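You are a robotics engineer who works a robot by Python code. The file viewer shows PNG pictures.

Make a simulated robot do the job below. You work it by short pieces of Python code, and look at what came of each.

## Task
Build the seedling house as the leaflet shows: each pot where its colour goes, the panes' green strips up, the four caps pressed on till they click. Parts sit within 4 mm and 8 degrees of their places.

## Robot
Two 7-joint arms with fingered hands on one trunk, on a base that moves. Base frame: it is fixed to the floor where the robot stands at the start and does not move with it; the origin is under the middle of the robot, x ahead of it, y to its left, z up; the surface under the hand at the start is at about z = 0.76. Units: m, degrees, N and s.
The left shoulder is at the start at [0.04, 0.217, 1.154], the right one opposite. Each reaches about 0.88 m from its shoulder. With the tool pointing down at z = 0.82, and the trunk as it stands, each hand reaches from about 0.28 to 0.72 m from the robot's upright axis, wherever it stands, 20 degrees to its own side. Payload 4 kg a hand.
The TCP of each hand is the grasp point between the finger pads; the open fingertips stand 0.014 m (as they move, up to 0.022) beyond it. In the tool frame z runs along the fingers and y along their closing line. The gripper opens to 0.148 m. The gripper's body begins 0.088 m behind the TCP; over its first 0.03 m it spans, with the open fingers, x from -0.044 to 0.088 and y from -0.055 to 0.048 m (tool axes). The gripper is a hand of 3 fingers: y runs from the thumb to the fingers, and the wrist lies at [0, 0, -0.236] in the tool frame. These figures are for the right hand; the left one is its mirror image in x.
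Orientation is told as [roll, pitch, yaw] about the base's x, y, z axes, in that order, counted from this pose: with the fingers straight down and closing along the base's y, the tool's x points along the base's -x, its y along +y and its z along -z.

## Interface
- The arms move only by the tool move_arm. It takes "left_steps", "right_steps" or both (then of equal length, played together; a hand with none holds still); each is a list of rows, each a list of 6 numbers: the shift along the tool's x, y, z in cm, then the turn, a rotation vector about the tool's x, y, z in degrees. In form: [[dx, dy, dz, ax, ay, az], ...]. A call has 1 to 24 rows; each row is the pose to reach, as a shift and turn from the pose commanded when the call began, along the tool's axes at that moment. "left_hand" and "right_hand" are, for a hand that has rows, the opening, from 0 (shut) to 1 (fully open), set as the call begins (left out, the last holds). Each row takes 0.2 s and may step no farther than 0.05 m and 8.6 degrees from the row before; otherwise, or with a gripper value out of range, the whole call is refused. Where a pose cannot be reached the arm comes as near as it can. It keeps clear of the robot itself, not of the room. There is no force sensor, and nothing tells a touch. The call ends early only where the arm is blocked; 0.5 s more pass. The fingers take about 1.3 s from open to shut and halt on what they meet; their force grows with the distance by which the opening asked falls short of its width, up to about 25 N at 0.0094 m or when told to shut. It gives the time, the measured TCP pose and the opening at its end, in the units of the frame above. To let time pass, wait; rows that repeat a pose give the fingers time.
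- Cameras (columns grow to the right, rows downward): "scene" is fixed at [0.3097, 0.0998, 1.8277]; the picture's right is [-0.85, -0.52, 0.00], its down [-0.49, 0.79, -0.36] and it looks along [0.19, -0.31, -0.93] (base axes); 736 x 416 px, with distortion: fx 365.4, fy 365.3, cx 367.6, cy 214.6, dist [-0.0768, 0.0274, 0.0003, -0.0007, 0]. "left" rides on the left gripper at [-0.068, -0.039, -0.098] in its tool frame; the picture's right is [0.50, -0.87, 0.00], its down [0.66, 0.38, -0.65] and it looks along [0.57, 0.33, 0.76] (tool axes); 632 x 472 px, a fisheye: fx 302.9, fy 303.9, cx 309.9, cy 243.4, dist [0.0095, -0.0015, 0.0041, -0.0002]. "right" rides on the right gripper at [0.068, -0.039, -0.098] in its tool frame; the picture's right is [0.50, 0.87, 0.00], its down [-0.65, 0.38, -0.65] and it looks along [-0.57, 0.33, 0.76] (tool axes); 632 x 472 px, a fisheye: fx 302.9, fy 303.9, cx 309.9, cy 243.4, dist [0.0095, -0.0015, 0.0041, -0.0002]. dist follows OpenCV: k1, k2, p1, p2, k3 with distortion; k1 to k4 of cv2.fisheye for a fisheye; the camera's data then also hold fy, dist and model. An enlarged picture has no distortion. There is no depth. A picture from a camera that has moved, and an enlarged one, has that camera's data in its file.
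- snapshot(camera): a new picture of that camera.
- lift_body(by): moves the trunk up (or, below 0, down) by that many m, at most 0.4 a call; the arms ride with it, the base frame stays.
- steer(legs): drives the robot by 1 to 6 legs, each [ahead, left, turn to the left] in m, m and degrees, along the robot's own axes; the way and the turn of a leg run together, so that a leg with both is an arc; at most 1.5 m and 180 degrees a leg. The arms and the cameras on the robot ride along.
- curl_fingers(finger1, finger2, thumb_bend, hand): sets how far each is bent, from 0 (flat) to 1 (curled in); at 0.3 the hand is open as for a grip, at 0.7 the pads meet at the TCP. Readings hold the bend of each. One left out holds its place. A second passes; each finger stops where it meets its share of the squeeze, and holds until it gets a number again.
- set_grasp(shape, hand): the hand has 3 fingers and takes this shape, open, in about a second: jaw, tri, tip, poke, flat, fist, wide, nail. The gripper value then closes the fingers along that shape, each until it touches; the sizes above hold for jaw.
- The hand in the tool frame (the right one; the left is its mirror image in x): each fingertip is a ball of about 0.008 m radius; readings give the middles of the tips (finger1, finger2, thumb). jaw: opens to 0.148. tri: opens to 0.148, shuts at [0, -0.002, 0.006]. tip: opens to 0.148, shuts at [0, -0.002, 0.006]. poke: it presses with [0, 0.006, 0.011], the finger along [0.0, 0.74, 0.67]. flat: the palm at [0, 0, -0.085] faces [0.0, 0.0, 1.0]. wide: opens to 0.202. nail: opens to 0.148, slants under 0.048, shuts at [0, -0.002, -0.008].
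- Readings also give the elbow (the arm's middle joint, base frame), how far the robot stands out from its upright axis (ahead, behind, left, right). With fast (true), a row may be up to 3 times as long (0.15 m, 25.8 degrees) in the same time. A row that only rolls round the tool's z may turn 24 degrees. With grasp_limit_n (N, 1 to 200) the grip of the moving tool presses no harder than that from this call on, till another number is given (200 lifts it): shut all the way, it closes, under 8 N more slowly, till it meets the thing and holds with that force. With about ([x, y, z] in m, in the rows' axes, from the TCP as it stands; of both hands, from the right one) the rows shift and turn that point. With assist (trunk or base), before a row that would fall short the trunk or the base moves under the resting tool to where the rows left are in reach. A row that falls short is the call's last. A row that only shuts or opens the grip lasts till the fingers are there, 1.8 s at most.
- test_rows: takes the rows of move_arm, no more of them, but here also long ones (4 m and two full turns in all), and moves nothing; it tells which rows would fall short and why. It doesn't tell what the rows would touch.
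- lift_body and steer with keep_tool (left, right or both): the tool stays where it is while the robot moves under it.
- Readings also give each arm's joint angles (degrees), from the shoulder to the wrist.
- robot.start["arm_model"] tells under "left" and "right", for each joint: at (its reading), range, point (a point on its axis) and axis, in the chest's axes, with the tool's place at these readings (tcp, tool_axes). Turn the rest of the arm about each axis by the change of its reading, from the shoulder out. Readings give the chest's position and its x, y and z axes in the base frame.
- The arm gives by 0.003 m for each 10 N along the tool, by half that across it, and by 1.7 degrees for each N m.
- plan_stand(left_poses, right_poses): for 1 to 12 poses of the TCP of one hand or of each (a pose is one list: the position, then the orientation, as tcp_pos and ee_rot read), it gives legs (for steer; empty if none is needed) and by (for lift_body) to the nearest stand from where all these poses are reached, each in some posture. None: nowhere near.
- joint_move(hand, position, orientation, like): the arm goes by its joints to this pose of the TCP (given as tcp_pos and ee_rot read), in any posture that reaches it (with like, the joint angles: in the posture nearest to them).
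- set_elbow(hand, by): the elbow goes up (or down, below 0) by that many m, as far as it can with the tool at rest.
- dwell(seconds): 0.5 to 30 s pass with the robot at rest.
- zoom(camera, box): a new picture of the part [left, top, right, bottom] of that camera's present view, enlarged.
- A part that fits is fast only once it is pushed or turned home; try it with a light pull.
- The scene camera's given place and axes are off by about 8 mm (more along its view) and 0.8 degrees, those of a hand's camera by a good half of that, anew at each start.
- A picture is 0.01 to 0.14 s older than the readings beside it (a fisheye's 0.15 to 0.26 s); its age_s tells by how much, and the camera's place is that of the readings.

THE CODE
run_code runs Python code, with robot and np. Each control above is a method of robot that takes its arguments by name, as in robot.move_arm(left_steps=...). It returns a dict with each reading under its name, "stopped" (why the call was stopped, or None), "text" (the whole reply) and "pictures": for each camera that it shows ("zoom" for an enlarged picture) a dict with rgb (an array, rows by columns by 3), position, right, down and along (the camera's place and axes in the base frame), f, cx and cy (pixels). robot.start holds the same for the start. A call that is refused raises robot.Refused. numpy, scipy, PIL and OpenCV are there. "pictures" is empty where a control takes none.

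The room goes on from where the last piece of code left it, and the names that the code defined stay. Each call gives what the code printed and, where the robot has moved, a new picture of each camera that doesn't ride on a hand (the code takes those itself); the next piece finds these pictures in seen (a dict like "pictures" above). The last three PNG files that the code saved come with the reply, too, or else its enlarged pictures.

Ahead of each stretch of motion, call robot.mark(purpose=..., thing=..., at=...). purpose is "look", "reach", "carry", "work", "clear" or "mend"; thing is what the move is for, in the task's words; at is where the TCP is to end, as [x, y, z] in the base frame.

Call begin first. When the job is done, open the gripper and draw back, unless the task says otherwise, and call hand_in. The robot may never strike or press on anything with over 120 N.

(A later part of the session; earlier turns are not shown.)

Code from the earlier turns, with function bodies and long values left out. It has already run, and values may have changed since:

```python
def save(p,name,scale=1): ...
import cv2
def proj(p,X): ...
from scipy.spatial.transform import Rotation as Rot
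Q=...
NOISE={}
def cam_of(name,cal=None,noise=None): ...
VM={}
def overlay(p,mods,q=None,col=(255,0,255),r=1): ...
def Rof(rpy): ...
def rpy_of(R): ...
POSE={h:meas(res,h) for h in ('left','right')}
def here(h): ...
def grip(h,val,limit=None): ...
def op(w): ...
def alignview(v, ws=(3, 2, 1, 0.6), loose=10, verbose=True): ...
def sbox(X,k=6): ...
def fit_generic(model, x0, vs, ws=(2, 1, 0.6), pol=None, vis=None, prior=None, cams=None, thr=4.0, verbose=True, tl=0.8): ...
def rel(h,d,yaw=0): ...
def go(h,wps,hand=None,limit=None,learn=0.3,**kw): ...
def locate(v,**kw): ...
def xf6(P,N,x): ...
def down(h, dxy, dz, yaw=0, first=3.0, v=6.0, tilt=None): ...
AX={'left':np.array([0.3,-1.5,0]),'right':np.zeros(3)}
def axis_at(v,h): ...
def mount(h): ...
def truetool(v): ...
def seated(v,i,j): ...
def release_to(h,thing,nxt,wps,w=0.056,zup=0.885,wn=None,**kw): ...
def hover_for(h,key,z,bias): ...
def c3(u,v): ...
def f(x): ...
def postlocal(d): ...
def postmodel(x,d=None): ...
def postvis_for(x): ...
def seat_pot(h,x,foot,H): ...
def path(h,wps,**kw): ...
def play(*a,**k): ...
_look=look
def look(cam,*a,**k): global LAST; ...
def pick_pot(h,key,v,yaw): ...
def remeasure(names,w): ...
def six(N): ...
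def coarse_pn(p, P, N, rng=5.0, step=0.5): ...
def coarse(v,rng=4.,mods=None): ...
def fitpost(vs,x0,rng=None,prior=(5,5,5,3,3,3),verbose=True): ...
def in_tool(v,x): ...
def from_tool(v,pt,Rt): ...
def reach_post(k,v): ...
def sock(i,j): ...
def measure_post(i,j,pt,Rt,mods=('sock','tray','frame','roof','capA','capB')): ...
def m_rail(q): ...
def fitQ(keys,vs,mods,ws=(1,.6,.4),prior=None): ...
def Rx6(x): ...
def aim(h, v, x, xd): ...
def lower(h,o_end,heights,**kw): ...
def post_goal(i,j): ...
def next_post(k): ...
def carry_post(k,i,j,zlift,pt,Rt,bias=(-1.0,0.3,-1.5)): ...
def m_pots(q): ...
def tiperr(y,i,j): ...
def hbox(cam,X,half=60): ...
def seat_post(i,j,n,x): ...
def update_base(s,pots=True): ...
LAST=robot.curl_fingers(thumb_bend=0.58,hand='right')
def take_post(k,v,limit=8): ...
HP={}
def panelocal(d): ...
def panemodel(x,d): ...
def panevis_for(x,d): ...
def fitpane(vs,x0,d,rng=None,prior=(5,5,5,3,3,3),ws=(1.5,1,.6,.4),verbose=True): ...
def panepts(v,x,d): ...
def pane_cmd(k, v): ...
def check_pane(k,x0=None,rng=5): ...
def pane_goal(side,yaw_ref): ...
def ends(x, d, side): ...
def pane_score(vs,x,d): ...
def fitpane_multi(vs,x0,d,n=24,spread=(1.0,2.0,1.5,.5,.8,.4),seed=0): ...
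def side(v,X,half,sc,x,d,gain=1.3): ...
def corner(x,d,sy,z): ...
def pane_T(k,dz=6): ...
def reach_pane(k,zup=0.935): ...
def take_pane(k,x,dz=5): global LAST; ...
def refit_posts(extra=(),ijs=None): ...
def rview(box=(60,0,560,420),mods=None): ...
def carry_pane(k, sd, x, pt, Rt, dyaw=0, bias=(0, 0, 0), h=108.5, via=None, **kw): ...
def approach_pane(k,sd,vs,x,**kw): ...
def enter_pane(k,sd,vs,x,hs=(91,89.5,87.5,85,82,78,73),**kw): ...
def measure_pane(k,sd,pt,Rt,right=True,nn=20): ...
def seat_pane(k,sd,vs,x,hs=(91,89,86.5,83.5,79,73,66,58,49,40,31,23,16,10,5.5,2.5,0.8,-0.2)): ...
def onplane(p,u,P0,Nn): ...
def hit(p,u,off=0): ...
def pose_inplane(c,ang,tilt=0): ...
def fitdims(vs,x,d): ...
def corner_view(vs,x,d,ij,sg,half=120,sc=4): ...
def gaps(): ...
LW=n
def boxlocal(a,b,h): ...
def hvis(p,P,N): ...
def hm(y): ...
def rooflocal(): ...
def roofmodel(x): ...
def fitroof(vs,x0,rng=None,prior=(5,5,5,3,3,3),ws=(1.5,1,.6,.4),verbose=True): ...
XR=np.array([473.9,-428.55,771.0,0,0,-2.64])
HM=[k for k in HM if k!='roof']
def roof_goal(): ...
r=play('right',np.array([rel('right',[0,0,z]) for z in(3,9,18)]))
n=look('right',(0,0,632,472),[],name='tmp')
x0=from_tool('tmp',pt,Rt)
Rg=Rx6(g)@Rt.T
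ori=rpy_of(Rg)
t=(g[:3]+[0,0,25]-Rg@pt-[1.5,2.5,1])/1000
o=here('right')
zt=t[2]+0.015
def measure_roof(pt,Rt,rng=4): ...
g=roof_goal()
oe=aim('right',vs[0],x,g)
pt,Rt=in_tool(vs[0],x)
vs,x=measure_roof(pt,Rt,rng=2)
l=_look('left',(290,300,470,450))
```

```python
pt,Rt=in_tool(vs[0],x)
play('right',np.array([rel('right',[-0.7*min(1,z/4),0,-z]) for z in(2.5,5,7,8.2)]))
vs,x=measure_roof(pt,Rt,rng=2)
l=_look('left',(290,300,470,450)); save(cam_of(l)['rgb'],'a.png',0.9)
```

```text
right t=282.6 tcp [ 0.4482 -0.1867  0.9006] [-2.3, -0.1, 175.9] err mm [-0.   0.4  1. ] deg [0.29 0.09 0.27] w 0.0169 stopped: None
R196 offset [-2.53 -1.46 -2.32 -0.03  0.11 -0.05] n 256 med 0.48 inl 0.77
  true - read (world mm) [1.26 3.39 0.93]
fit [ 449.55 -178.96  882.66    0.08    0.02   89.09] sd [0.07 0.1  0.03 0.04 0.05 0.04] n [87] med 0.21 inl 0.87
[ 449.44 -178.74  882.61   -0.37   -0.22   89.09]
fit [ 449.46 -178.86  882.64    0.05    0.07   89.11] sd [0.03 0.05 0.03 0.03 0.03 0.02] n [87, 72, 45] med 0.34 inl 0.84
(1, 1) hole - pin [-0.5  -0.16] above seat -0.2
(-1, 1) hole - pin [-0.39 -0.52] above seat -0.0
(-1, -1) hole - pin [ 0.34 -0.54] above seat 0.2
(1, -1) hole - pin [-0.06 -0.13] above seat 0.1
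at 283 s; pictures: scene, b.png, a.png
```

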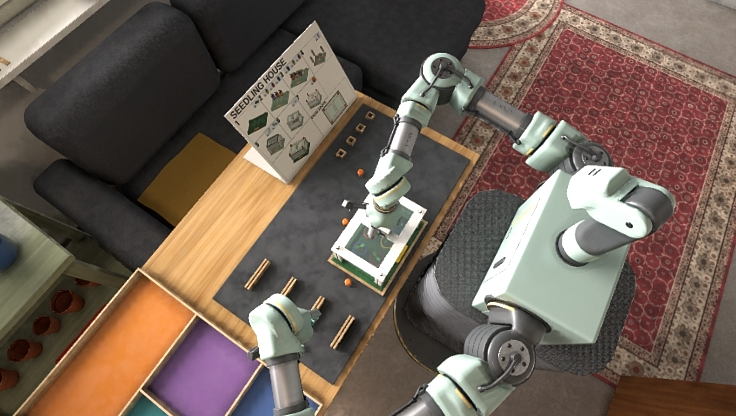

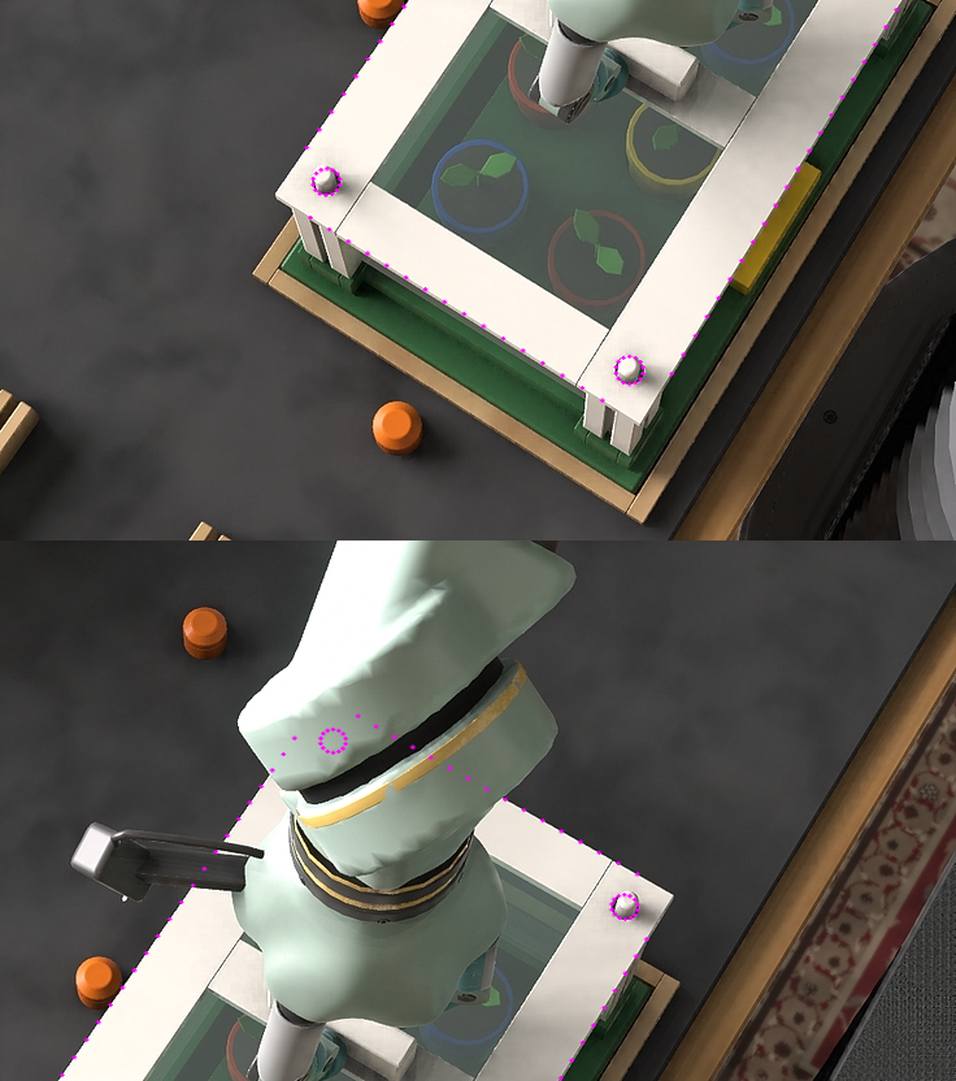

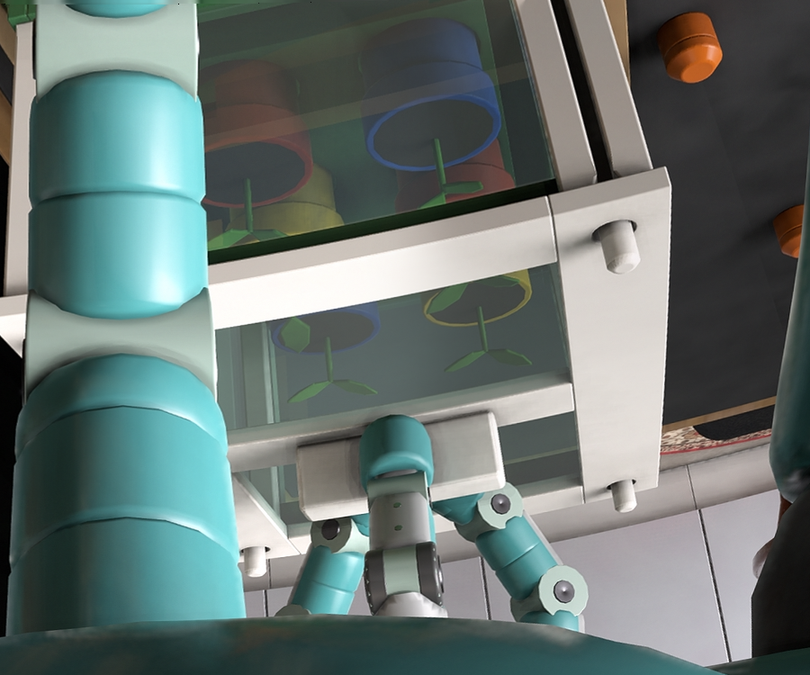

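```python
p0=here('right')[:3]
robot.mark(purpose='clear',thing='roof',at=[float(p0[0]),float(p0[1]),0.945])
r=grip('right',op(0.05)); print(r['right_bend']); assert max(r['right_bend'])<0.6
s=look('scene',sbox(np.array([0.618,-0.3465,0.783]))); print(fitQ(['capDx','capDy'],[s],['capD']))
cD=np.array([Q['capDx'],Q['capDy']]); yw=130; TG=(np.r_[cD,781.5]-Rof([0,0,yw])@AX['right'])/1000
robot.mark(purpose='reach',thing='cap',at=[float(a) for a in TG])
go('right',[([p0[0],p0[1],0.945],here('right')[3:]),([TG[0],TG[1],0.945],yw),([TG[0]-0.001,TG[1]-0.002,0.815],yw)],hand=op(0.045),blend=[0.02,0.05],learn=0,vstart=0.012,vend=0.008)
s=look('scene',sbox(np.array([0.45,-0.178,0.88]),3.8)); XH=fitroof([s],x,prior=(3,3,.2,.2,.2,3)); save(overlay(cam_of(s),[roofmodel(XH)[0]],r=1),'b.png',1.5)
n=look('right',(0,0,632,472),['hp3','hp0','frame','capA','capD']); locate(n); save(cam_of(n)['rgb'],'a.png',0.4)
```

```text
right t=284.7 tcp [ 0.447  -0.1871  0.901 ] [-2.3, -0.1, 175.9] err mm [-1.2  0.   1.4] deg [0.29 0.09 0.27] w 0.0504 stopped: None
[0.57, 0.56, 0.56]
fit [ 617.39 -346.32] sd [0.25 0.2 ] n [12] med 1.05 inl 0.75
[ 617.3854 -346.3187]
right t=287.5 tcp [ 0.6174 -0.3509  0.8159] [0.0, 0.0, 130.1] err mm [-0.7 -1.7  0.9] deg [0.  0.  0.1] w 0.0456 stopped: None
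fit [ 449.74 -177.88  882.68    0.07    0.19   88.99] sd [0.06 0.12 0.2  0.14 0.13 0.04] n [135] med 0.32 inl 0.93
R202 offset [-0.79 -1.34  5.1  -0.07 -0.15  0.25] n 212 med 0.74 inl 0.77
  true - read (world mm) [-1.9   1.52 -4.74]
at 288 s; pictures: scene, b.png, a.png
```

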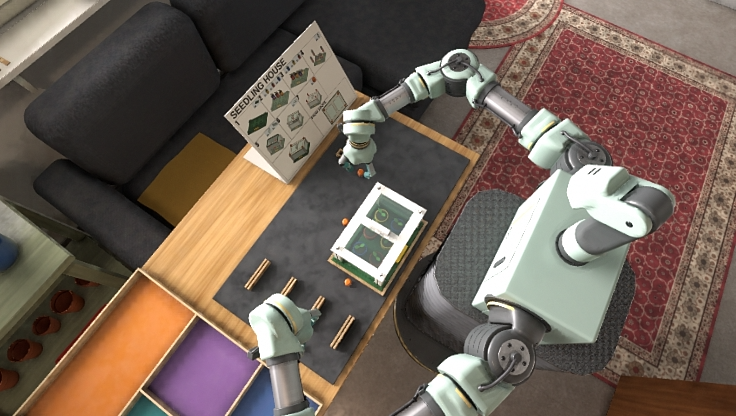

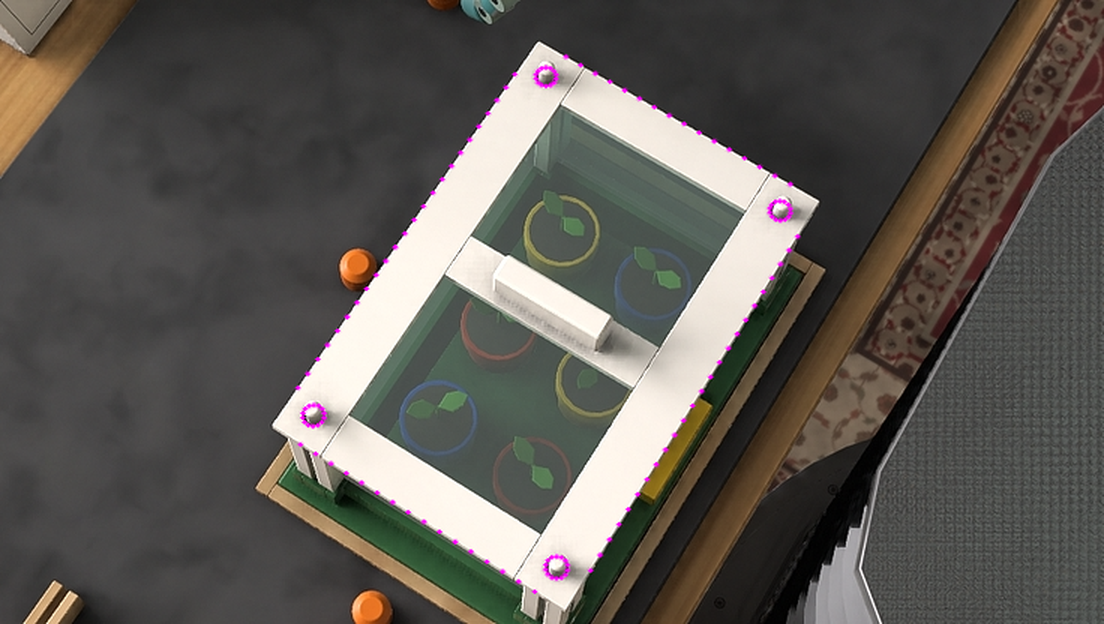

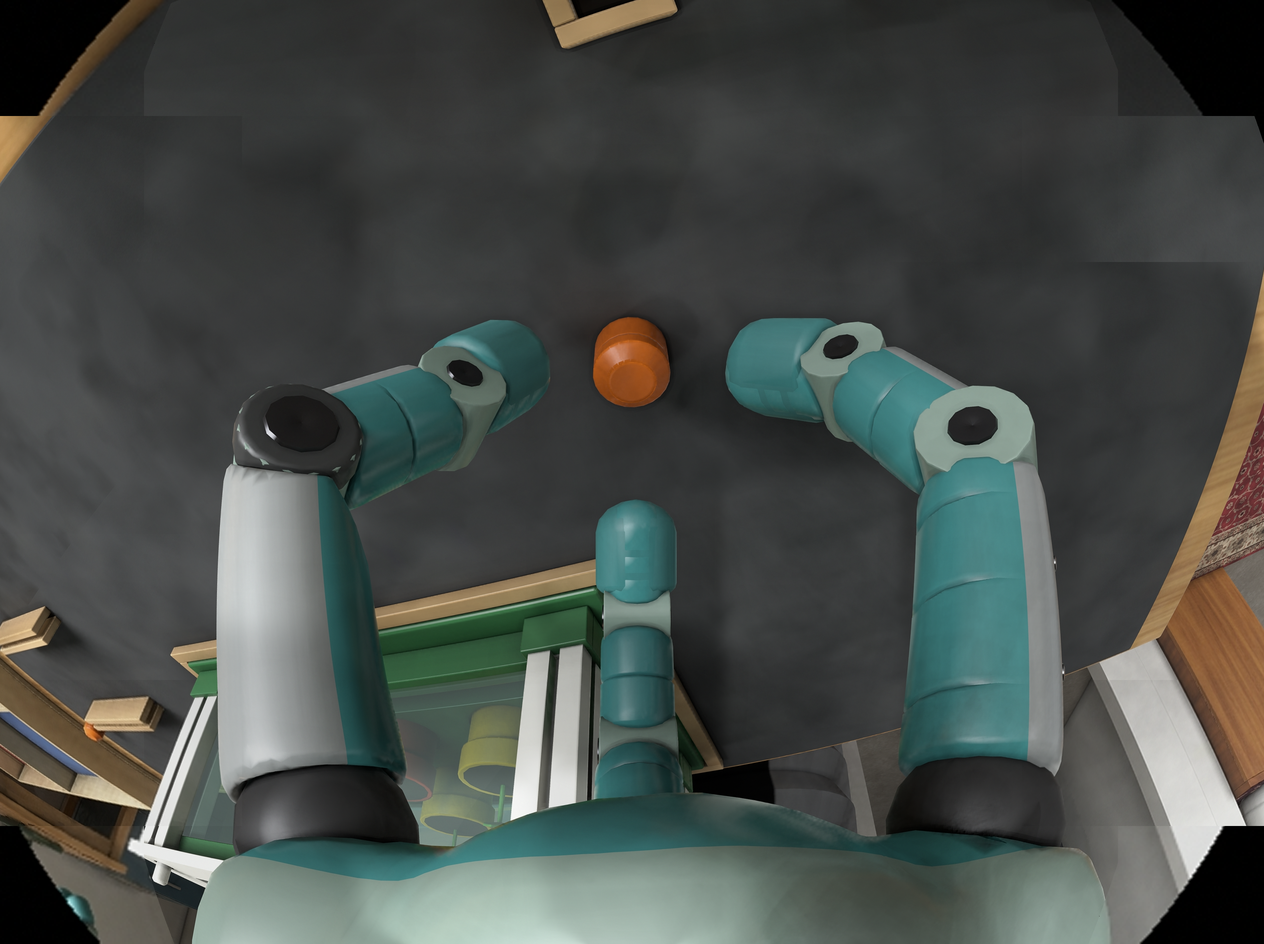

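```python
def caplocal(d):
    R,hs,H,rt=d;P=[];N=[];K=[];ez=np.array([0,0,1.]);Rr=[]
    for t in np.arange(28)*2*np.pi/28:
        e=np.array([np.cos(t),np.sin(t),0]);tt=np.array([-e[1],e[0],0])
        for k,(r,z) in enumerate(((R,0),(R,hs),(rt,H))): P.append(r*e+z*ez);N.append(np.r_[e if k else (e-ez)/2**.5,tt]);K.append(k);Rr.append(e)
    for t in np.arange(90)*2*np.pi/90:
        e=np.array([np.cos(t),np.sin(t),0])
        for z in np.linspace(.12,.88,4): P.append(R*e+z*hs*ez);N.append(np.r_[e,ez]);K.append(3);Rr.append(e)
    return np.array(P),np.array(N),np.array(K),np.array(Rr)
DC=np.array([9.8,13,18,6.])
_,_,CK,CE=caplocal(DC)
def capmodel(x,d=None): return xf6(*caplocal(DC if d is None else d)[:2],np.array(x[:6]))
def capvis_for(x,fing=None):
    def vis(p,P,N):
        v=np.array(p['position'])-P;v/=np.linalg.norm(v,axis=1)[:,None];v=v@Rx6(x);a=(CE*v).sum(1)
        cn=(CE*(DC[2]-DC[1])+np.array([0,0,DC[0]-DC[3]]));cn/=np.linalg.norm(cn,axis=1)[:,None];b=(cn*v).sum(1)
        ok=np.where(CK==0,a>0.1,np.where(CK==1,(a>0.1)|(b>0.05),np.where(CK==2,True,abs(a)<0.036*np.hypot(v[:,0],v[:,1]))))
        if p.get('cam') in('left','right') and fing is not None:
            u=np.round(proj(p,P)).astype(int);im=p['rgb'];u[:,0]=u[:,0].clip(0,im.shape[1]-1);u[:,1]=u[:,1].clip(0,im.shape[0]-1)
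            ok&=~teal(p)[u[:,1],u[:,0]]
        return ok
    return vis
TE={}
def teal(p):
    k=id(p['rgb'])
    if k not in TE:
        im=p['rgb'].astype(int);m=((im[...,1]-im[...,0]>22)&(im[...,2]-im[...,0]>22)).astype(np.uint8);m=cv2.morphologyEx(m,cv2.MORPH_OPEN,np.ones((5,5)))
        if len(TE)>6: TE.clear()
        TE[k]=cv2.dilate(m,np.ones((9,9)))>0
    return TE[k]
def fitcap(vs,x0,rng=None,prior=(5,5,5,4,4,.01),ws=(1.5,1,.6,.4),verbose=True,fing=True):
    ps=[cam_of(v) for v in vs];x0=np.array(x0,float)
    if rng:
        P,N=capmodel(x0);ii=capvis_for(x0)(ps[0],P,N);x0[:3]+=coarse_pn(ps[0],P[ii],N[ii],rng)
    return fit_generic(capmodel,x0,ps,ws=ws,vis=capvis_for(x0,fing),thr=2,prior=prior,verbose=verbose)
def capcrop(v,x,half=17,out=420,pts=True,d=None):
    p=cam_of(v);c=(x[:3]+[0,0,8])/1000;u=proj(p,c)[0];h=int(np.linalg.norm(proj(p,c+np.array(p['right'])*half/1000)[0]-u));u=u.astype(int)
    im=np.pad(p['rgb'],((h,h),(h,h),(0,0)))[u[1]:u[1]+2*h,u[0]:u[0]+2*h];sc=out/(2*h);im=cv2.resize(np.clip(im*1.15,0,255).astype(np.uint8),(out,out),interpolation=cv2.INTER_CUBIC)
    if pts:
        P,N=capmodel(x,d)
        for q in proj(p,P[capvis_for(x)(p,P,N)]):
            c=((q-u+h)+.5)*sc-.5; cv2.circle(im,(int(c[0]),int(c[1])),1,(0,0,255),-1)
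    return im
ims=[]
for v,k in(('L173','capB'),('L92','capA'),('R186','capD'),('L155','capC'),(n,'capD')):
    x0=np.array([Q[k+'x'],Q[k+'y'],765.4,0,0,0]);x0=fitcap([v],x0,rng=3,prior=(5,5,.05,.01,.01,.01),verbose=False,fing=None)
    y=fit_generic(lambda y:capmodel(np.r_[y[:2],765.4,0,0,0],y[2:]),np.r_[x0[:2],DC],[cam_of(v)],ws=(1.2,.8,.5,.3),vis=capvis_for(x0),thr=2,prior=(3,3,1,2,2,1))
    ims.append(capcrop(v,np.r_[y[:2],765.4,0,0,0],d=y[2:],out=320))
save(np.hstack(ims),'a.png')
```

```text
fit [460.74 -24.54   9.92  13.77  17.72   5.97] sd [0.05 0.06 0.03 0.18 0.19 0.04] n [75] med 0.22 inl 0.89
fit [ 566.84 -177.44    9.91   13.75   17.8     5.98] sd [0.04 0.07 0.03 0.28 0.27 0.03] n [74] med 0.25 inl 0.97
fit [ 617.17 -346.67    9.95   10.15   17.91    5.96] sd [0.08 0.1  0.04 0.09 0.08 0.05] n [66] med 0.26 inl 0.88
fit [480.   191.93   9.92  13.66  17.68   5.89] sd [0.11 0.13 0.05 0.11 0.11 0.07] n [66] med 0.30 inl 0.89
fit [ 617.74 -347.62    9.52   13.3    19.      6.03] sd [0.07 0.03 0.03 0.15 0.17 0.06] n [70] med 0.15 inl 0.91
at 288 s; pictures: a.png
```

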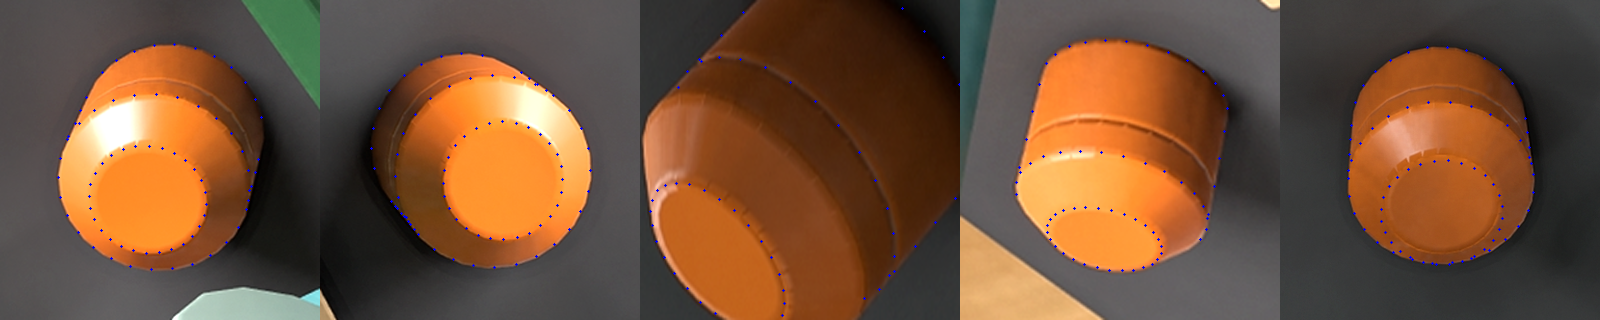

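```python
DC=np.array([9.92,13.75,17.75,5.97]); NOISE[n]=np.zeros(6)
xc=fitcap([n],np.r_[cD,765.4,0,0,0],rng=5,prior=(5,5,5,.2,.2,.01),ws=(2,1.2,.8,.4))
pt,Rt=in_tool(n,xc); print('cap in tool',(pt-AX['right']).round(2)); T,R=truetool(n)
e=pt-AX['right']-[0,0,16.5]; dw=R@e; print(dw.round(2))
def capbox(h):
    return (210,110,420,290)
def cap_in_hand(h,x0=None,pt=None,Rt=None,rng=2):
    v=look(h,capbox(h),[],name='tmp'); NOISE.pop('tmp',None)
    x0=from_tool('tmp',pt,Rt); x=fitcap(['tmp'],x0,rng=rng,prior=(3,3,3,6,6,.01),ws=(1.5,1,.6,.4))
    pt,Rt=in_tool('tmp',x); print('cap in tool',(pt-AX[h]).round(2),'tilt in world',x[3:5].round(2))
    save(np.hstack([capcrop('tmp',x,28,560,False),capcrop('tmp',x,28,560)]),'c.png'); return x,pt,Rt
down('right',dw[:2],-dw[2],first=8,v=8)
xc,pt,Rt=cap_in_hand('right',pt=AX['right']+[0,0,16.5],Rt=Rt,rng=3)
```

```text
fit [ 616.8  -348.51  764.26   -0.03   -0.19    0.  ] sd [0.15 0.06 0.27 0.16 0.25 0.01] n [75] med 0.24 inl 0.93
cap in tool [-0.94 -0.27 49.76]
[ -0.33   0.75 -33.27]
right t=289.5 tcp [ 0.6167 -0.3495  0.7831] [-0.1, 0.0, 130.1] err mm [-1.1 -1.1  1.4] deg [ 0.06 -0.08  0.1 ] w 0.0455 stopped: None
fit [ 616.33 -348.4   764.4     0.07   -0.29    0.15] sd [0.13 0.07 0.19 0.22 0.22 0.01] n [79] med 0.14 inl 0.95
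cap in tool [ 0.62  1.06 17.58] tilt in world [ 0.07 -0.29]
at 290 s; pictures: scene, c.png
```

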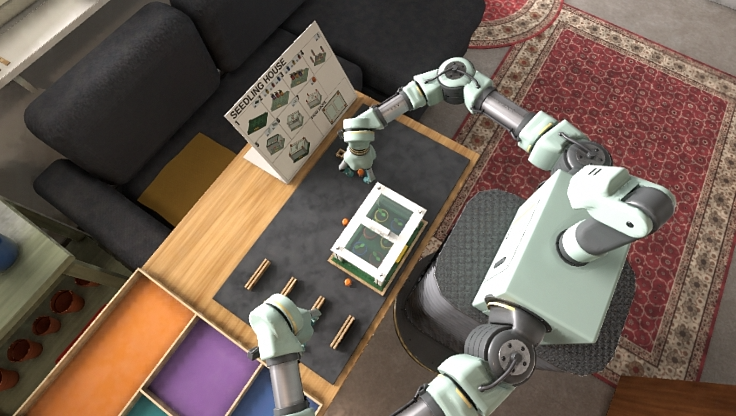

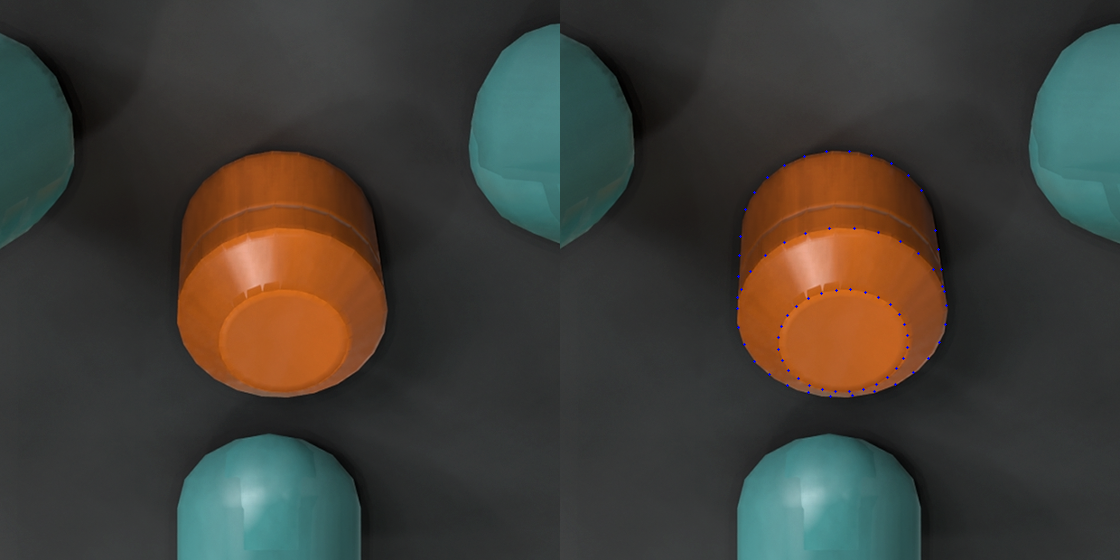

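```python
T,R=truetool('tmp'); dw=R@(pt-AX['right']-[0,0,16.0])
r=play('right',np.array([rel('right',dw)]*2),hand=0,limit=15); print(r['right_width'])
r=grip('right',0,15); print(r['right_fingertips'],r['right_bend'],r['right_width'])
xc,pt,Rt=cap_in_hand('right',pt=AX['right']+[0,0,16.0],Rt=Rt,rng=3)
```

```text
right t=290.9 tcp [ 0.6174 -0.3511  0.7844] [0.1, 0.4, 130.1] err mm [ 0.  -1.5  4.2] deg [-0.37 -0.18  0.1 ] w 0.0307 stopped: None
0.0307
right t=291.7 tcp [ 0.6178 -0.3512  0.7836] [0.2, 0.5, 130.0] err mm [ 0.4 -1.6  3.4] deg [-0.51 -0.17 -0.  ] w 0.0186 stopped: None
[[0.019, 0.0107, 0.0057], [-0.0161, 0.0094, 0.0056], [-0.0003, -0.0135, 0.0051]] [0.62, 0.64, 0.66] 0.0186
fit [ 613.73 -352.6   763.4    -0.05   -0.08   -0.01] sd [0.17 0.07 0.24 0.27 0.26 0.01] n [66] med 0.16 inl 0.97
cap in tool [-0.39  3.73 18.41] tilt in world [-0.05 -0.08]
at 292 s; pictures: scene, c.png
```

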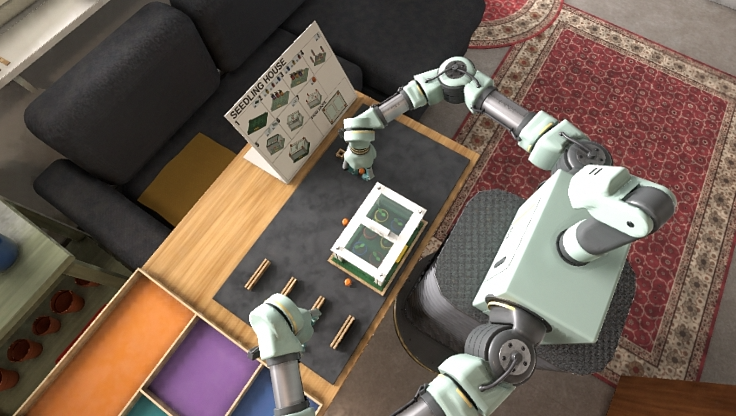

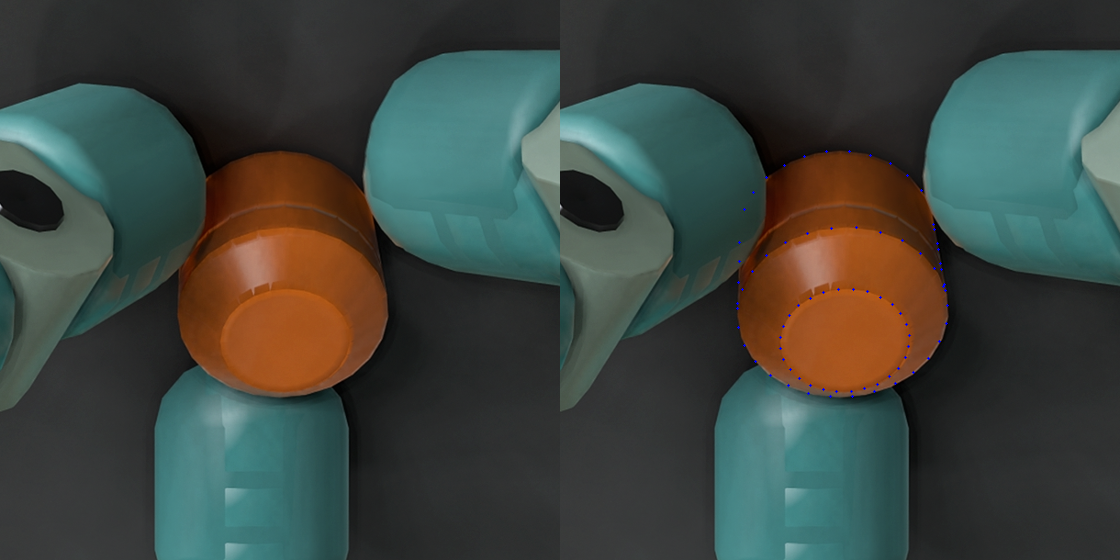

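```python
robot.mark(purpose='mend',thing='cap',at=[float(a) for a in rel('right',[0,0,4.6])[:3]])
T,R=truetool('tmp'); dw=R@np.r_[(pt-AX['right'])[:2]*0.8,0]; dw[2]=4.7
r=play('right',np.array([rel('right',dw*[0,0,.7]),rel('right',dw),rel('right',dw)]),hand=op(0.032)); print(r['right_fingertips'],r['right_width'])
xc,pt,Rt=cap_in_hand('right',pt=AX['right']+[0,0.7,20.7],Rt=Rt,rng=3)
```

```text
right t=293.5 tcp [ 0.6144 -0.351   0.7852] [0.0, 0.1, 130.1] err mm [-0.5  0.2  0.3] deg [-0.08 -0.06  0.1 ] w 0.0325 stopped: None
[[0.0212, 0.012, 0.0063], [-0.0198, 0.0119, 0.0061], [-0.0002, -0.024, 0.0062]] 0.0325
fit [ 613.02 -351.34  764.43   -0.08   -0.37    0.16] sd [0.14 0.07 0.19 0.23 0.22 0.01] n [75] med 0.14 inl 0.97
cap in tool [ 0.27  0.12 19.53] tilt in world [-0.08 -0.37]
at 294 s; pictures: scene, c.png
```

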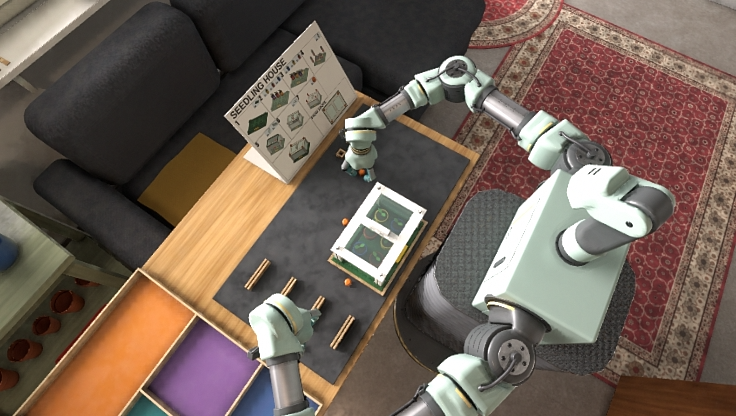

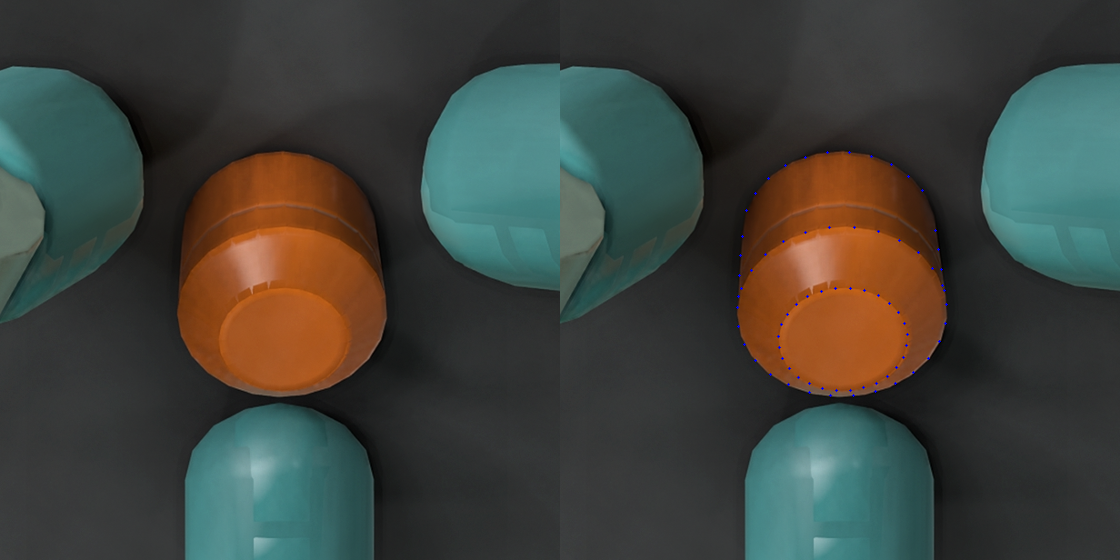

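```python
r=play('right',np.array([rel('right',[0,0,0.9])]),hand=0,limit=15)
r=grip('right',0,15) if r['right_width']>0.021 else r
print(r['right_fingertips'],r['right_bend'],r['right_width'])
xc,pt,Rt=cap_in_hand('right',pt=AX['right']+[0,0.3,20.4],Rt=Rt,rng=3)
```

```text
right t=295.4 tcp [ 0.6155 -0.3508  0.7852] [0.0, 0.1, 130.1] err mm [ 0.6  0.4 -0.6] deg [-0.08 -0.06  0.1 ] w 0.0176 stopped: None
[[0.0141, 0.0075, 0.0054], [-0.0128, 0.008, 0.0049], [-0.0001, -0.0151, 0.0041]] [0.66, 0.67, 0.65] 0.0176
fit [ 614.59 -350.38  764.78    0.01    0.21    0.15] sd [0.18 0.12 0.26 0.42 0.29 0.01] n [51] med 0.16 inl 0.98
cap in tool [ 0.87  0.3  19.27] tilt in world [0.01 0.21]
at 296 s; pictures: scene, c.png
```

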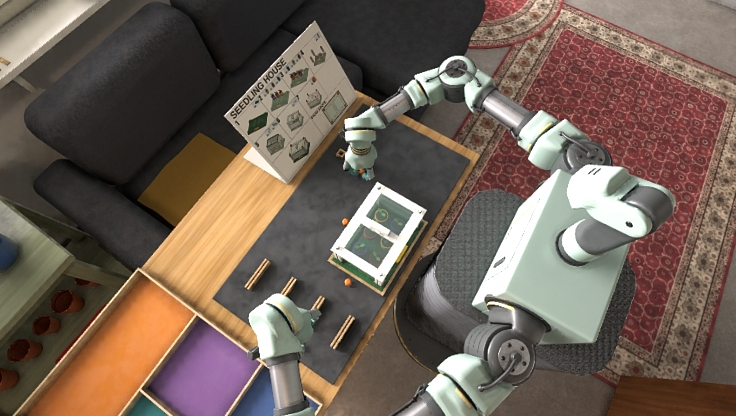

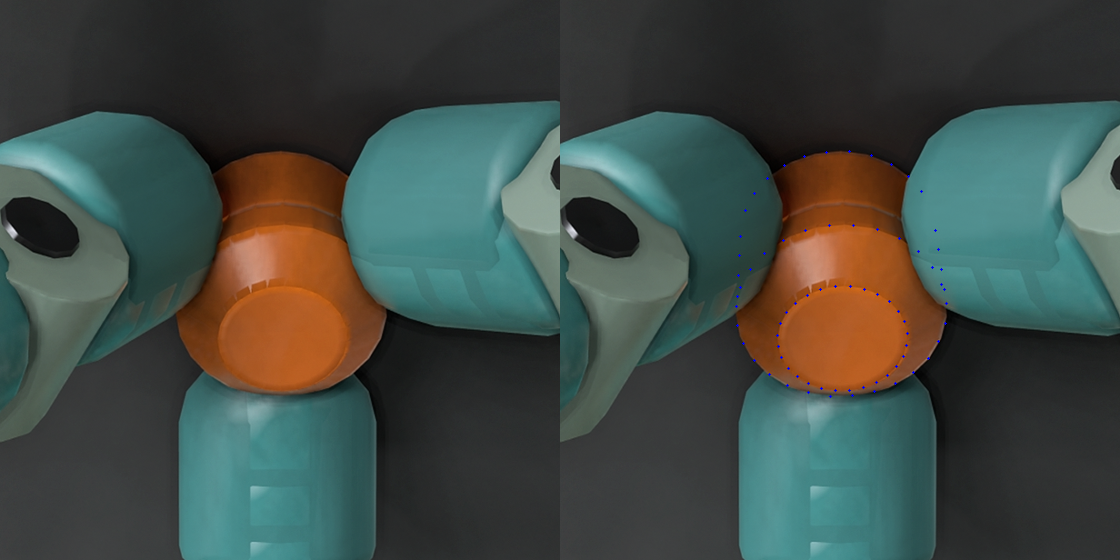

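```python
Q['rx'],Q['ry'],Q['rz'],Q['ryaw']=XH[0],XH[1],882.66,XH[5]
DP=np.array([3.85,2.3,1.9,893.0])
def pinlocal(d):
    r,rt,ch,zt=d;P,N,K,E=caplocal((r,zt-ch-882.66,zt-882.66,rt)); m=K>0; return P[m],N[m],K[m],E[m]
def pinmodel(c,d=None):
    P,N,K,E=pinlocal(DP if d is None else d); return xf6(P,N,np.r_[c[:2],882.66,0,0,0])
def pinvis(p,P,N):
    _,_,K,E=pinlocal(DP);v=np.array(p['position'])-P;v/=np.linalg.norm(v,axis=1)[:,None];a=(E*v).sum(1)
    cn=E*DP[2]+np.array([0,0,DP[0]-DP[1]]);cn/=np.linalg.norm(cn,axis=1)[:,None];b=(cn*v).sum(1)
    return np.where(K==1,(a>0.1)|(b>0.05),np.where(K==2,True,abs(a)<0.036*np.hypot(v[:,0],v[:,1])))
PIN={ij:HP[ij][:2].copy() for ij in HP}
def carry_cap(h,ij,pt,Rt,dyaw=0,bias=(0,0,0),hh=7,zup=0.938,first=None,blend=(0.035,0.025)):
    o=here(h); Rc=POSE[h][1]@Rt; yawc=Rot.from_matrix(Rc).as_euler('xyz',degrees=True)[2]
    Rg=Rot.from_euler('z',yawc+dyaw,degrees=True).as_matrix()@Rt.T; ori=rpy_of(Rg); ori[2]+=360*np.round((o[5]+dyaw-ori[2])/360)
    t=(np.r_[PIN[ij],893+hh]-Rg@pt+bias)/1000; print(t.round(4),ori.round(2))
    robot.mark(purpose='carry',thing='cap',at=[float(t[0]),float(t[1]),float(t[2]-(hh+10.3)/1000)])
    f=first or [([o[0],o[1],zup],o[3:])]
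    go(h,f+[([t[0],t[1],zup],ori),(t,ori)],blend=list(blend),learn=0,vstart=0.008,vend=0.006)
def measure_cap(h,ij,pt,Rt,extra=()):
    n=look(h,(60,0,580,440),['roof']); locate(n)
    x=fitcap([n],from_tool(n,pt,Rt),rng=1.5,prior=(2,2,2,4,4,.01))
    s=look('scene',sbox(np.r_[PIN[ij],893]/1000))
    print('cap - pin',(x[:2]-PIN[ij]).round(2),'rim over roof %.2f'%(x[2]-882.66),'tilt',x[3:5].round(2),'in tool',(in_tool(n,x)[0]-AX[h]).round(2))
    save(overlay(cam_of(n),['roof',pinmodel(PIN[ij])[0][::3]],r=2),'a.png',0.35)
    save(np.hstack([capcrop(n,x,32,560,False),capcrop(s,x,32,560)]),'b.png')
    return n,x
carry_cap('right',(1,-1),pt,Rt,bias=np.array([0,-1.0,0.5]))
n,xc=measure_cap('right',(1,-1),pt,Rt)
```

```text
[ 0.5166 -0.2851  0.9198] [ -0.2    0.41 130.  ]
right t=298.3 tcp [ 0.5162 -0.2857  0.9195] [-0.1, 0.3, 130.1] err mm [-0.4 -0.6 -0.3] deg [0.02 0.15 0.1 ] w 0.0176 stopped: None
R207 offset [-3.28  0.27 -0.64 -0.04 -0.06 -0.02] n 58 med 0.22 inl 0.88
  true - read (world mm) [1.31 3.02 0.65]
fit [ 517.29 -283.14  899.66   -0.56   -0.09    0.16] sd [0.19 0.13 0.3  0.44 0.38 0.01] n [52] med 0.29 inl 0.85
cap - pin [1.7  1.23] rim over roof 17.00 tilt [-0.56 -0.09] in tool [ 0.68  0.17 19.37]
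at 299 s; pictures: scene, a.png, b.png
```

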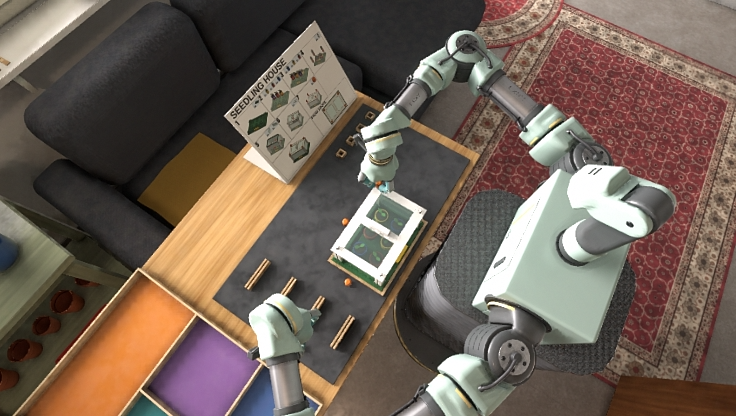

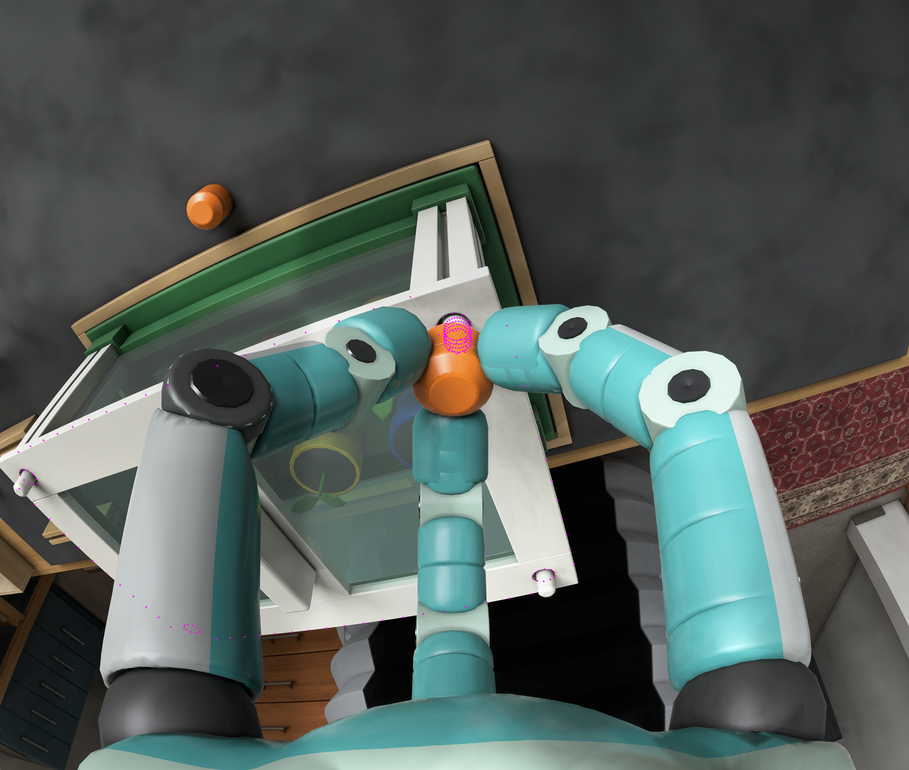

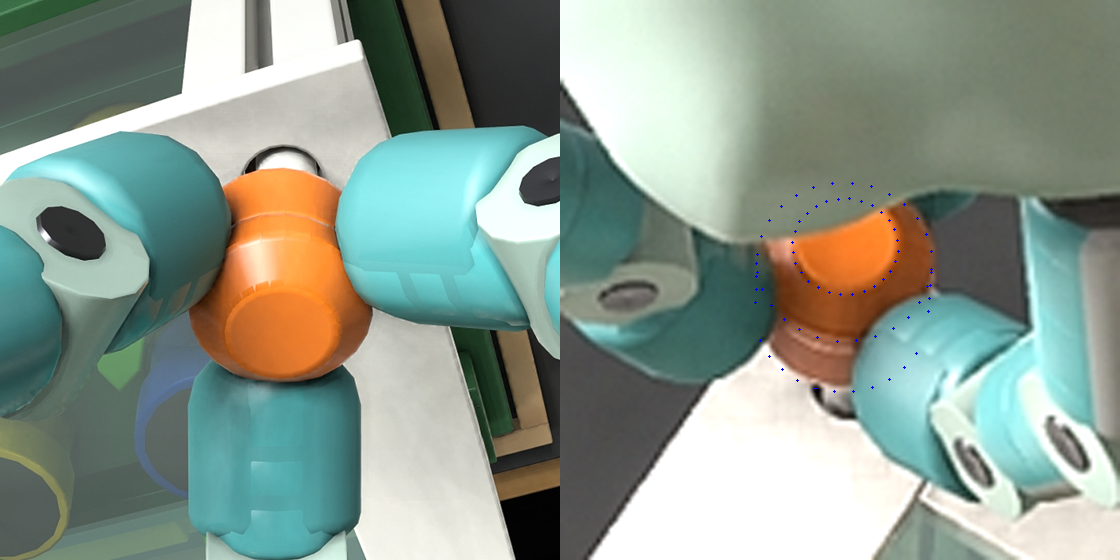

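```python
s='S208'
for mods in(['roof'],['roof','frame','capA'],['roof','frame','capA','hp3','hp0']):
    VM[n]=mods; alignview(n,ws=(1,.6,.4)); x1=fitcap([n],from_tool(n,pt,Rt),prior=(2,2,2,4,4,.01),verbose=False); x2=fitcap([n,s],x1,prior=(2,2,2,4,4,.01),verbose=False); print(mods,x1.round(2),x2.round(2))
VM[n]=['roof','frame','capA']; alignview(n,ws=(1,.6,.4))
lv=_look('left',(200,250,470,450),['roof','frame','capB','hp0']); NOISE[lv]=NOISE[LW].copy(); alignview(lv,ws=(1,.6,.4))
ims=[]
for ij,vv in(((1,1),[n,lv]),((-1,-1),[n,s])):
    y=fit_generic(lambda y:pinmodel(y[:2],y[2:]),np.r_[PIN[ij],DP],[cam_of(v) for v in vv],ws=(1.2,.8,.5,.3),vis=pinvis,thr=1.5,prior=(1,1,1,1,1,1))
    for v in vv:
        p=cam_of(v);P,N=pinmodel(y[:2],y[2:]);im=overlay(p,[P[pinvis(p,P,N)]],r=0);u=proj(p,np.r_[PIN[ij],887]/1000)[0].astype(int);hh=70 if v[0]!='S' else 25
        ims.append(cv2.resize(np.pad(im,((hh,hh),(hh,hh),(0,0)))[u[1]:u[1]+2*hh,u[0]:u[0]+2*hh],(330,330),interpolation=cv2.INTER_CUBIC))
save(np.hstack(ims),'a.png')
p=cam_of(n);u=proj(p,np.r_[PIN[(1,-1)],884]/1000)[0].astype(int);P,N=pinmodel(PIN[(1,-1)])
im=overlay(p,[P[pinvis(p,P,N)],'roof'],r=0); save(np.hstack([cv2.resize(a[u[1]-70:u[1]+50,u[0]-70:u[0]+70],None,fx=4,fy=4,interpolation=cv2.INTER_CUBIC) for a in(p['rgb'],im)]),'b.png')
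```

```text
R207 offset [-3.3   0.28 -0.66 -0.04 -0.06 -0.02] n 58 med 0.20 inl 0.90
['roof'] [ 517.33 -283.14  899.71   -0.57   -0.08    0.16] [ 517.62 -283.41  900.35   -0.96    0.23    0.16]
R207 offset [-3.39  0.5  -1.06  0.03  0.03 -0.01] n 97 med 0.44 inl 0.85
['roof', 'frame', 'capA'] [ 517.51 -283.34  900.07   -0.66   -0.12    0.21] [ 517.63 -283.47  900.35   -0.89    0.07    0.21]
R207 offset [-2.87  0.07 -1.01 -0.05 -0.03 -0.02] n 273 med 0.49 inl 0.86
['roof', 'frame', 'capA', 'hp3', 'hp0'] [ 517.51 -283.74  899.85   -0.58   -0.07    0.19] [ 517.53 -283.77  899.9    -0.71    0.01    0.19]
R207 offset [-3.39  0.49 -1.06  0.03  0.03 -0.01] n 96 med 0.44 inl 0.84
L209 offset [-0.75  1.01  1.08  0.14  0.08 -0.12] n 190 med 0.65 inl 0.67
fit [519.33 -75.19   3.99   2.48   1.94 893.09] sd [0.03 0.06 0.03 0.05 0.06 0.04] n [57, 52] med 0.33 inl 0.84
fit [ 379.7  -281.77    3.98    2.52    1.95  893.13] sd [0.08 0.04 0.04 0.06 0.11 0.07] n [52, 64] med 0.70 inl 0.72
at 299 s; pictures: a.png, b.png
```

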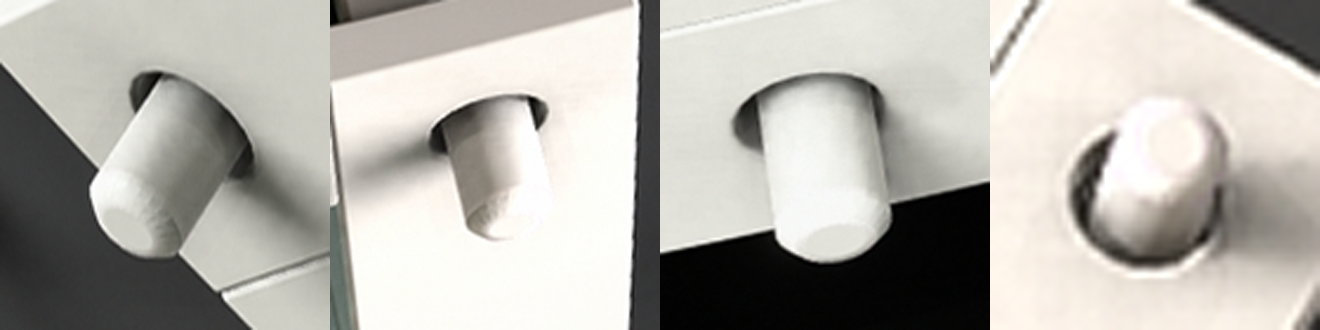

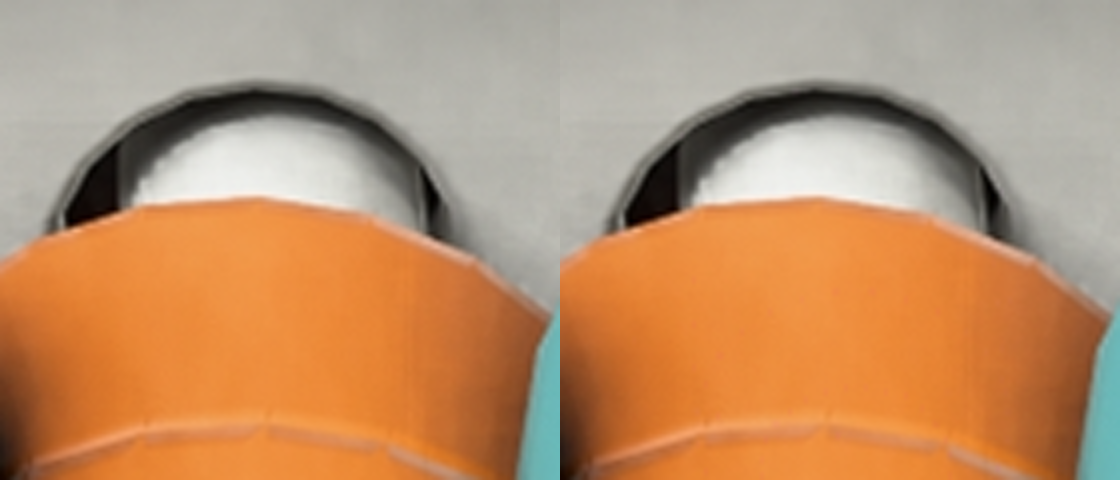

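```python
DP=np.array([3.99,2.5,1.95,893.1]); PIN[(1,1)]=np.array([519.33,-75.19]); PIN[(-1,-1)]=np.array([379.73,-281.8])
def m_pins(q):
    a=[pinmodel(PIN[ij]) for ij in FREE]; return np.vstack([b[0] for b in a]),np.vstack([b[1] for b in a])
FREE=[(1,1),(-1,1),(-1,-1)]
CM=['roof','frame','capA','capB','hp0','hp1','hp2','hp3']
def measure_cap(h,ij,pt,Rt,pics=True):
    n=look(h,(60,0,580,440),CM); locate(n)
    x=fitcap([n],from_tool(n,pt,Rt),rng=1.5,prior=(2,2,2,4,4,.01),verbose=False)
    s=look('scene',sbox(np.r_[PIN[ij],893]/1000))
    x2=fitcap([n,s],x,prior=(2,2,2,4,4,.01),ws=(.8,.5,.4),verbose=False)
    T=truetool(n)[0]*1000
    for y in(x,x2): print('cap - pin',(y[:2]-PIN[ij]).round(2),'rim over roof %.2f'%(y[2]-882.66),'tilt',y[3:5].round(2),'in tool',(in_tool(n,y)[0]-AX[h]).round(2))
    print('true - commanded',(T-here(h)[:3]*1000).round(2),LAST[h+'_fingertips'])
    save(np.hstack([capcrop(n,x2,30,480,False),capcrop(n,x2,30,480),capcrop(s,x2,30,480)]),'b.png')
    return n,x2
VM[n]=CM; alignview(n,ws=(1,.6,.4)); xc=fitcap([n,s],from_tool(n,pt,Rt),prior=(2,2,2,4,4,.01)); pt,Rt=in_tool(n,xc)
ij=(1,-1); oe=aim('right',n,xc,np.r_[PIN[ij],882.66,0,0,xc[5]]); print(oe.round(4))
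lower('right',oe,[15,13,12])
n,xc=measure_cap('right',ij,pt,Rt)
```

```text
R207 offset [-2.85  0.06 -1.   -0.05 -0.04 -0.02] n 297 med 0.51 inl 0.83
fit [ 517.53 -283.77  899.9    -0.7     0.02    0.18] sd [0.1  0.1  0.09 0.37 0.34 0.01] n [52, 57] med 0.47 inl 0.79
[  0.5146  -0.2859   0.9025  -0.6619  -0.1156 129.9987]
right t=299.7 tcp [ 0.5146 -0.2862  0.914 ] [-0.6, -0.1, 130.1] err mm [-0.  -0.3 -0.5] deg [-0.05  0.04  0.1 ] w 0.0175 stopped: None
R210 offset [-2.78  0.03 -0.81 -0.26  0.07  0.03] n 309 med 0.58 inl 0.71
  true - read (world mm) [1.42 2.44 0.66]
cap - pin [0.22 0.18] rim over roof 11.74 tilt [ 0.26 -0.09] in tool [ 0.68  0.06 19.47]
cap - pin [0.22 0.12] rim over roof 11.84 tilt [0.21 0.22] in tool [ 0.72  0.1  19.37]
true - commanded [ 2.17  1.51 -0.66] [[0.0131, 0.0079, 0.0047], [-0.0125, 0.0075, 0.0055], [-0.0001, -0.0151, 0.0041]]
at 300 s; pictures: scene, b.png
```

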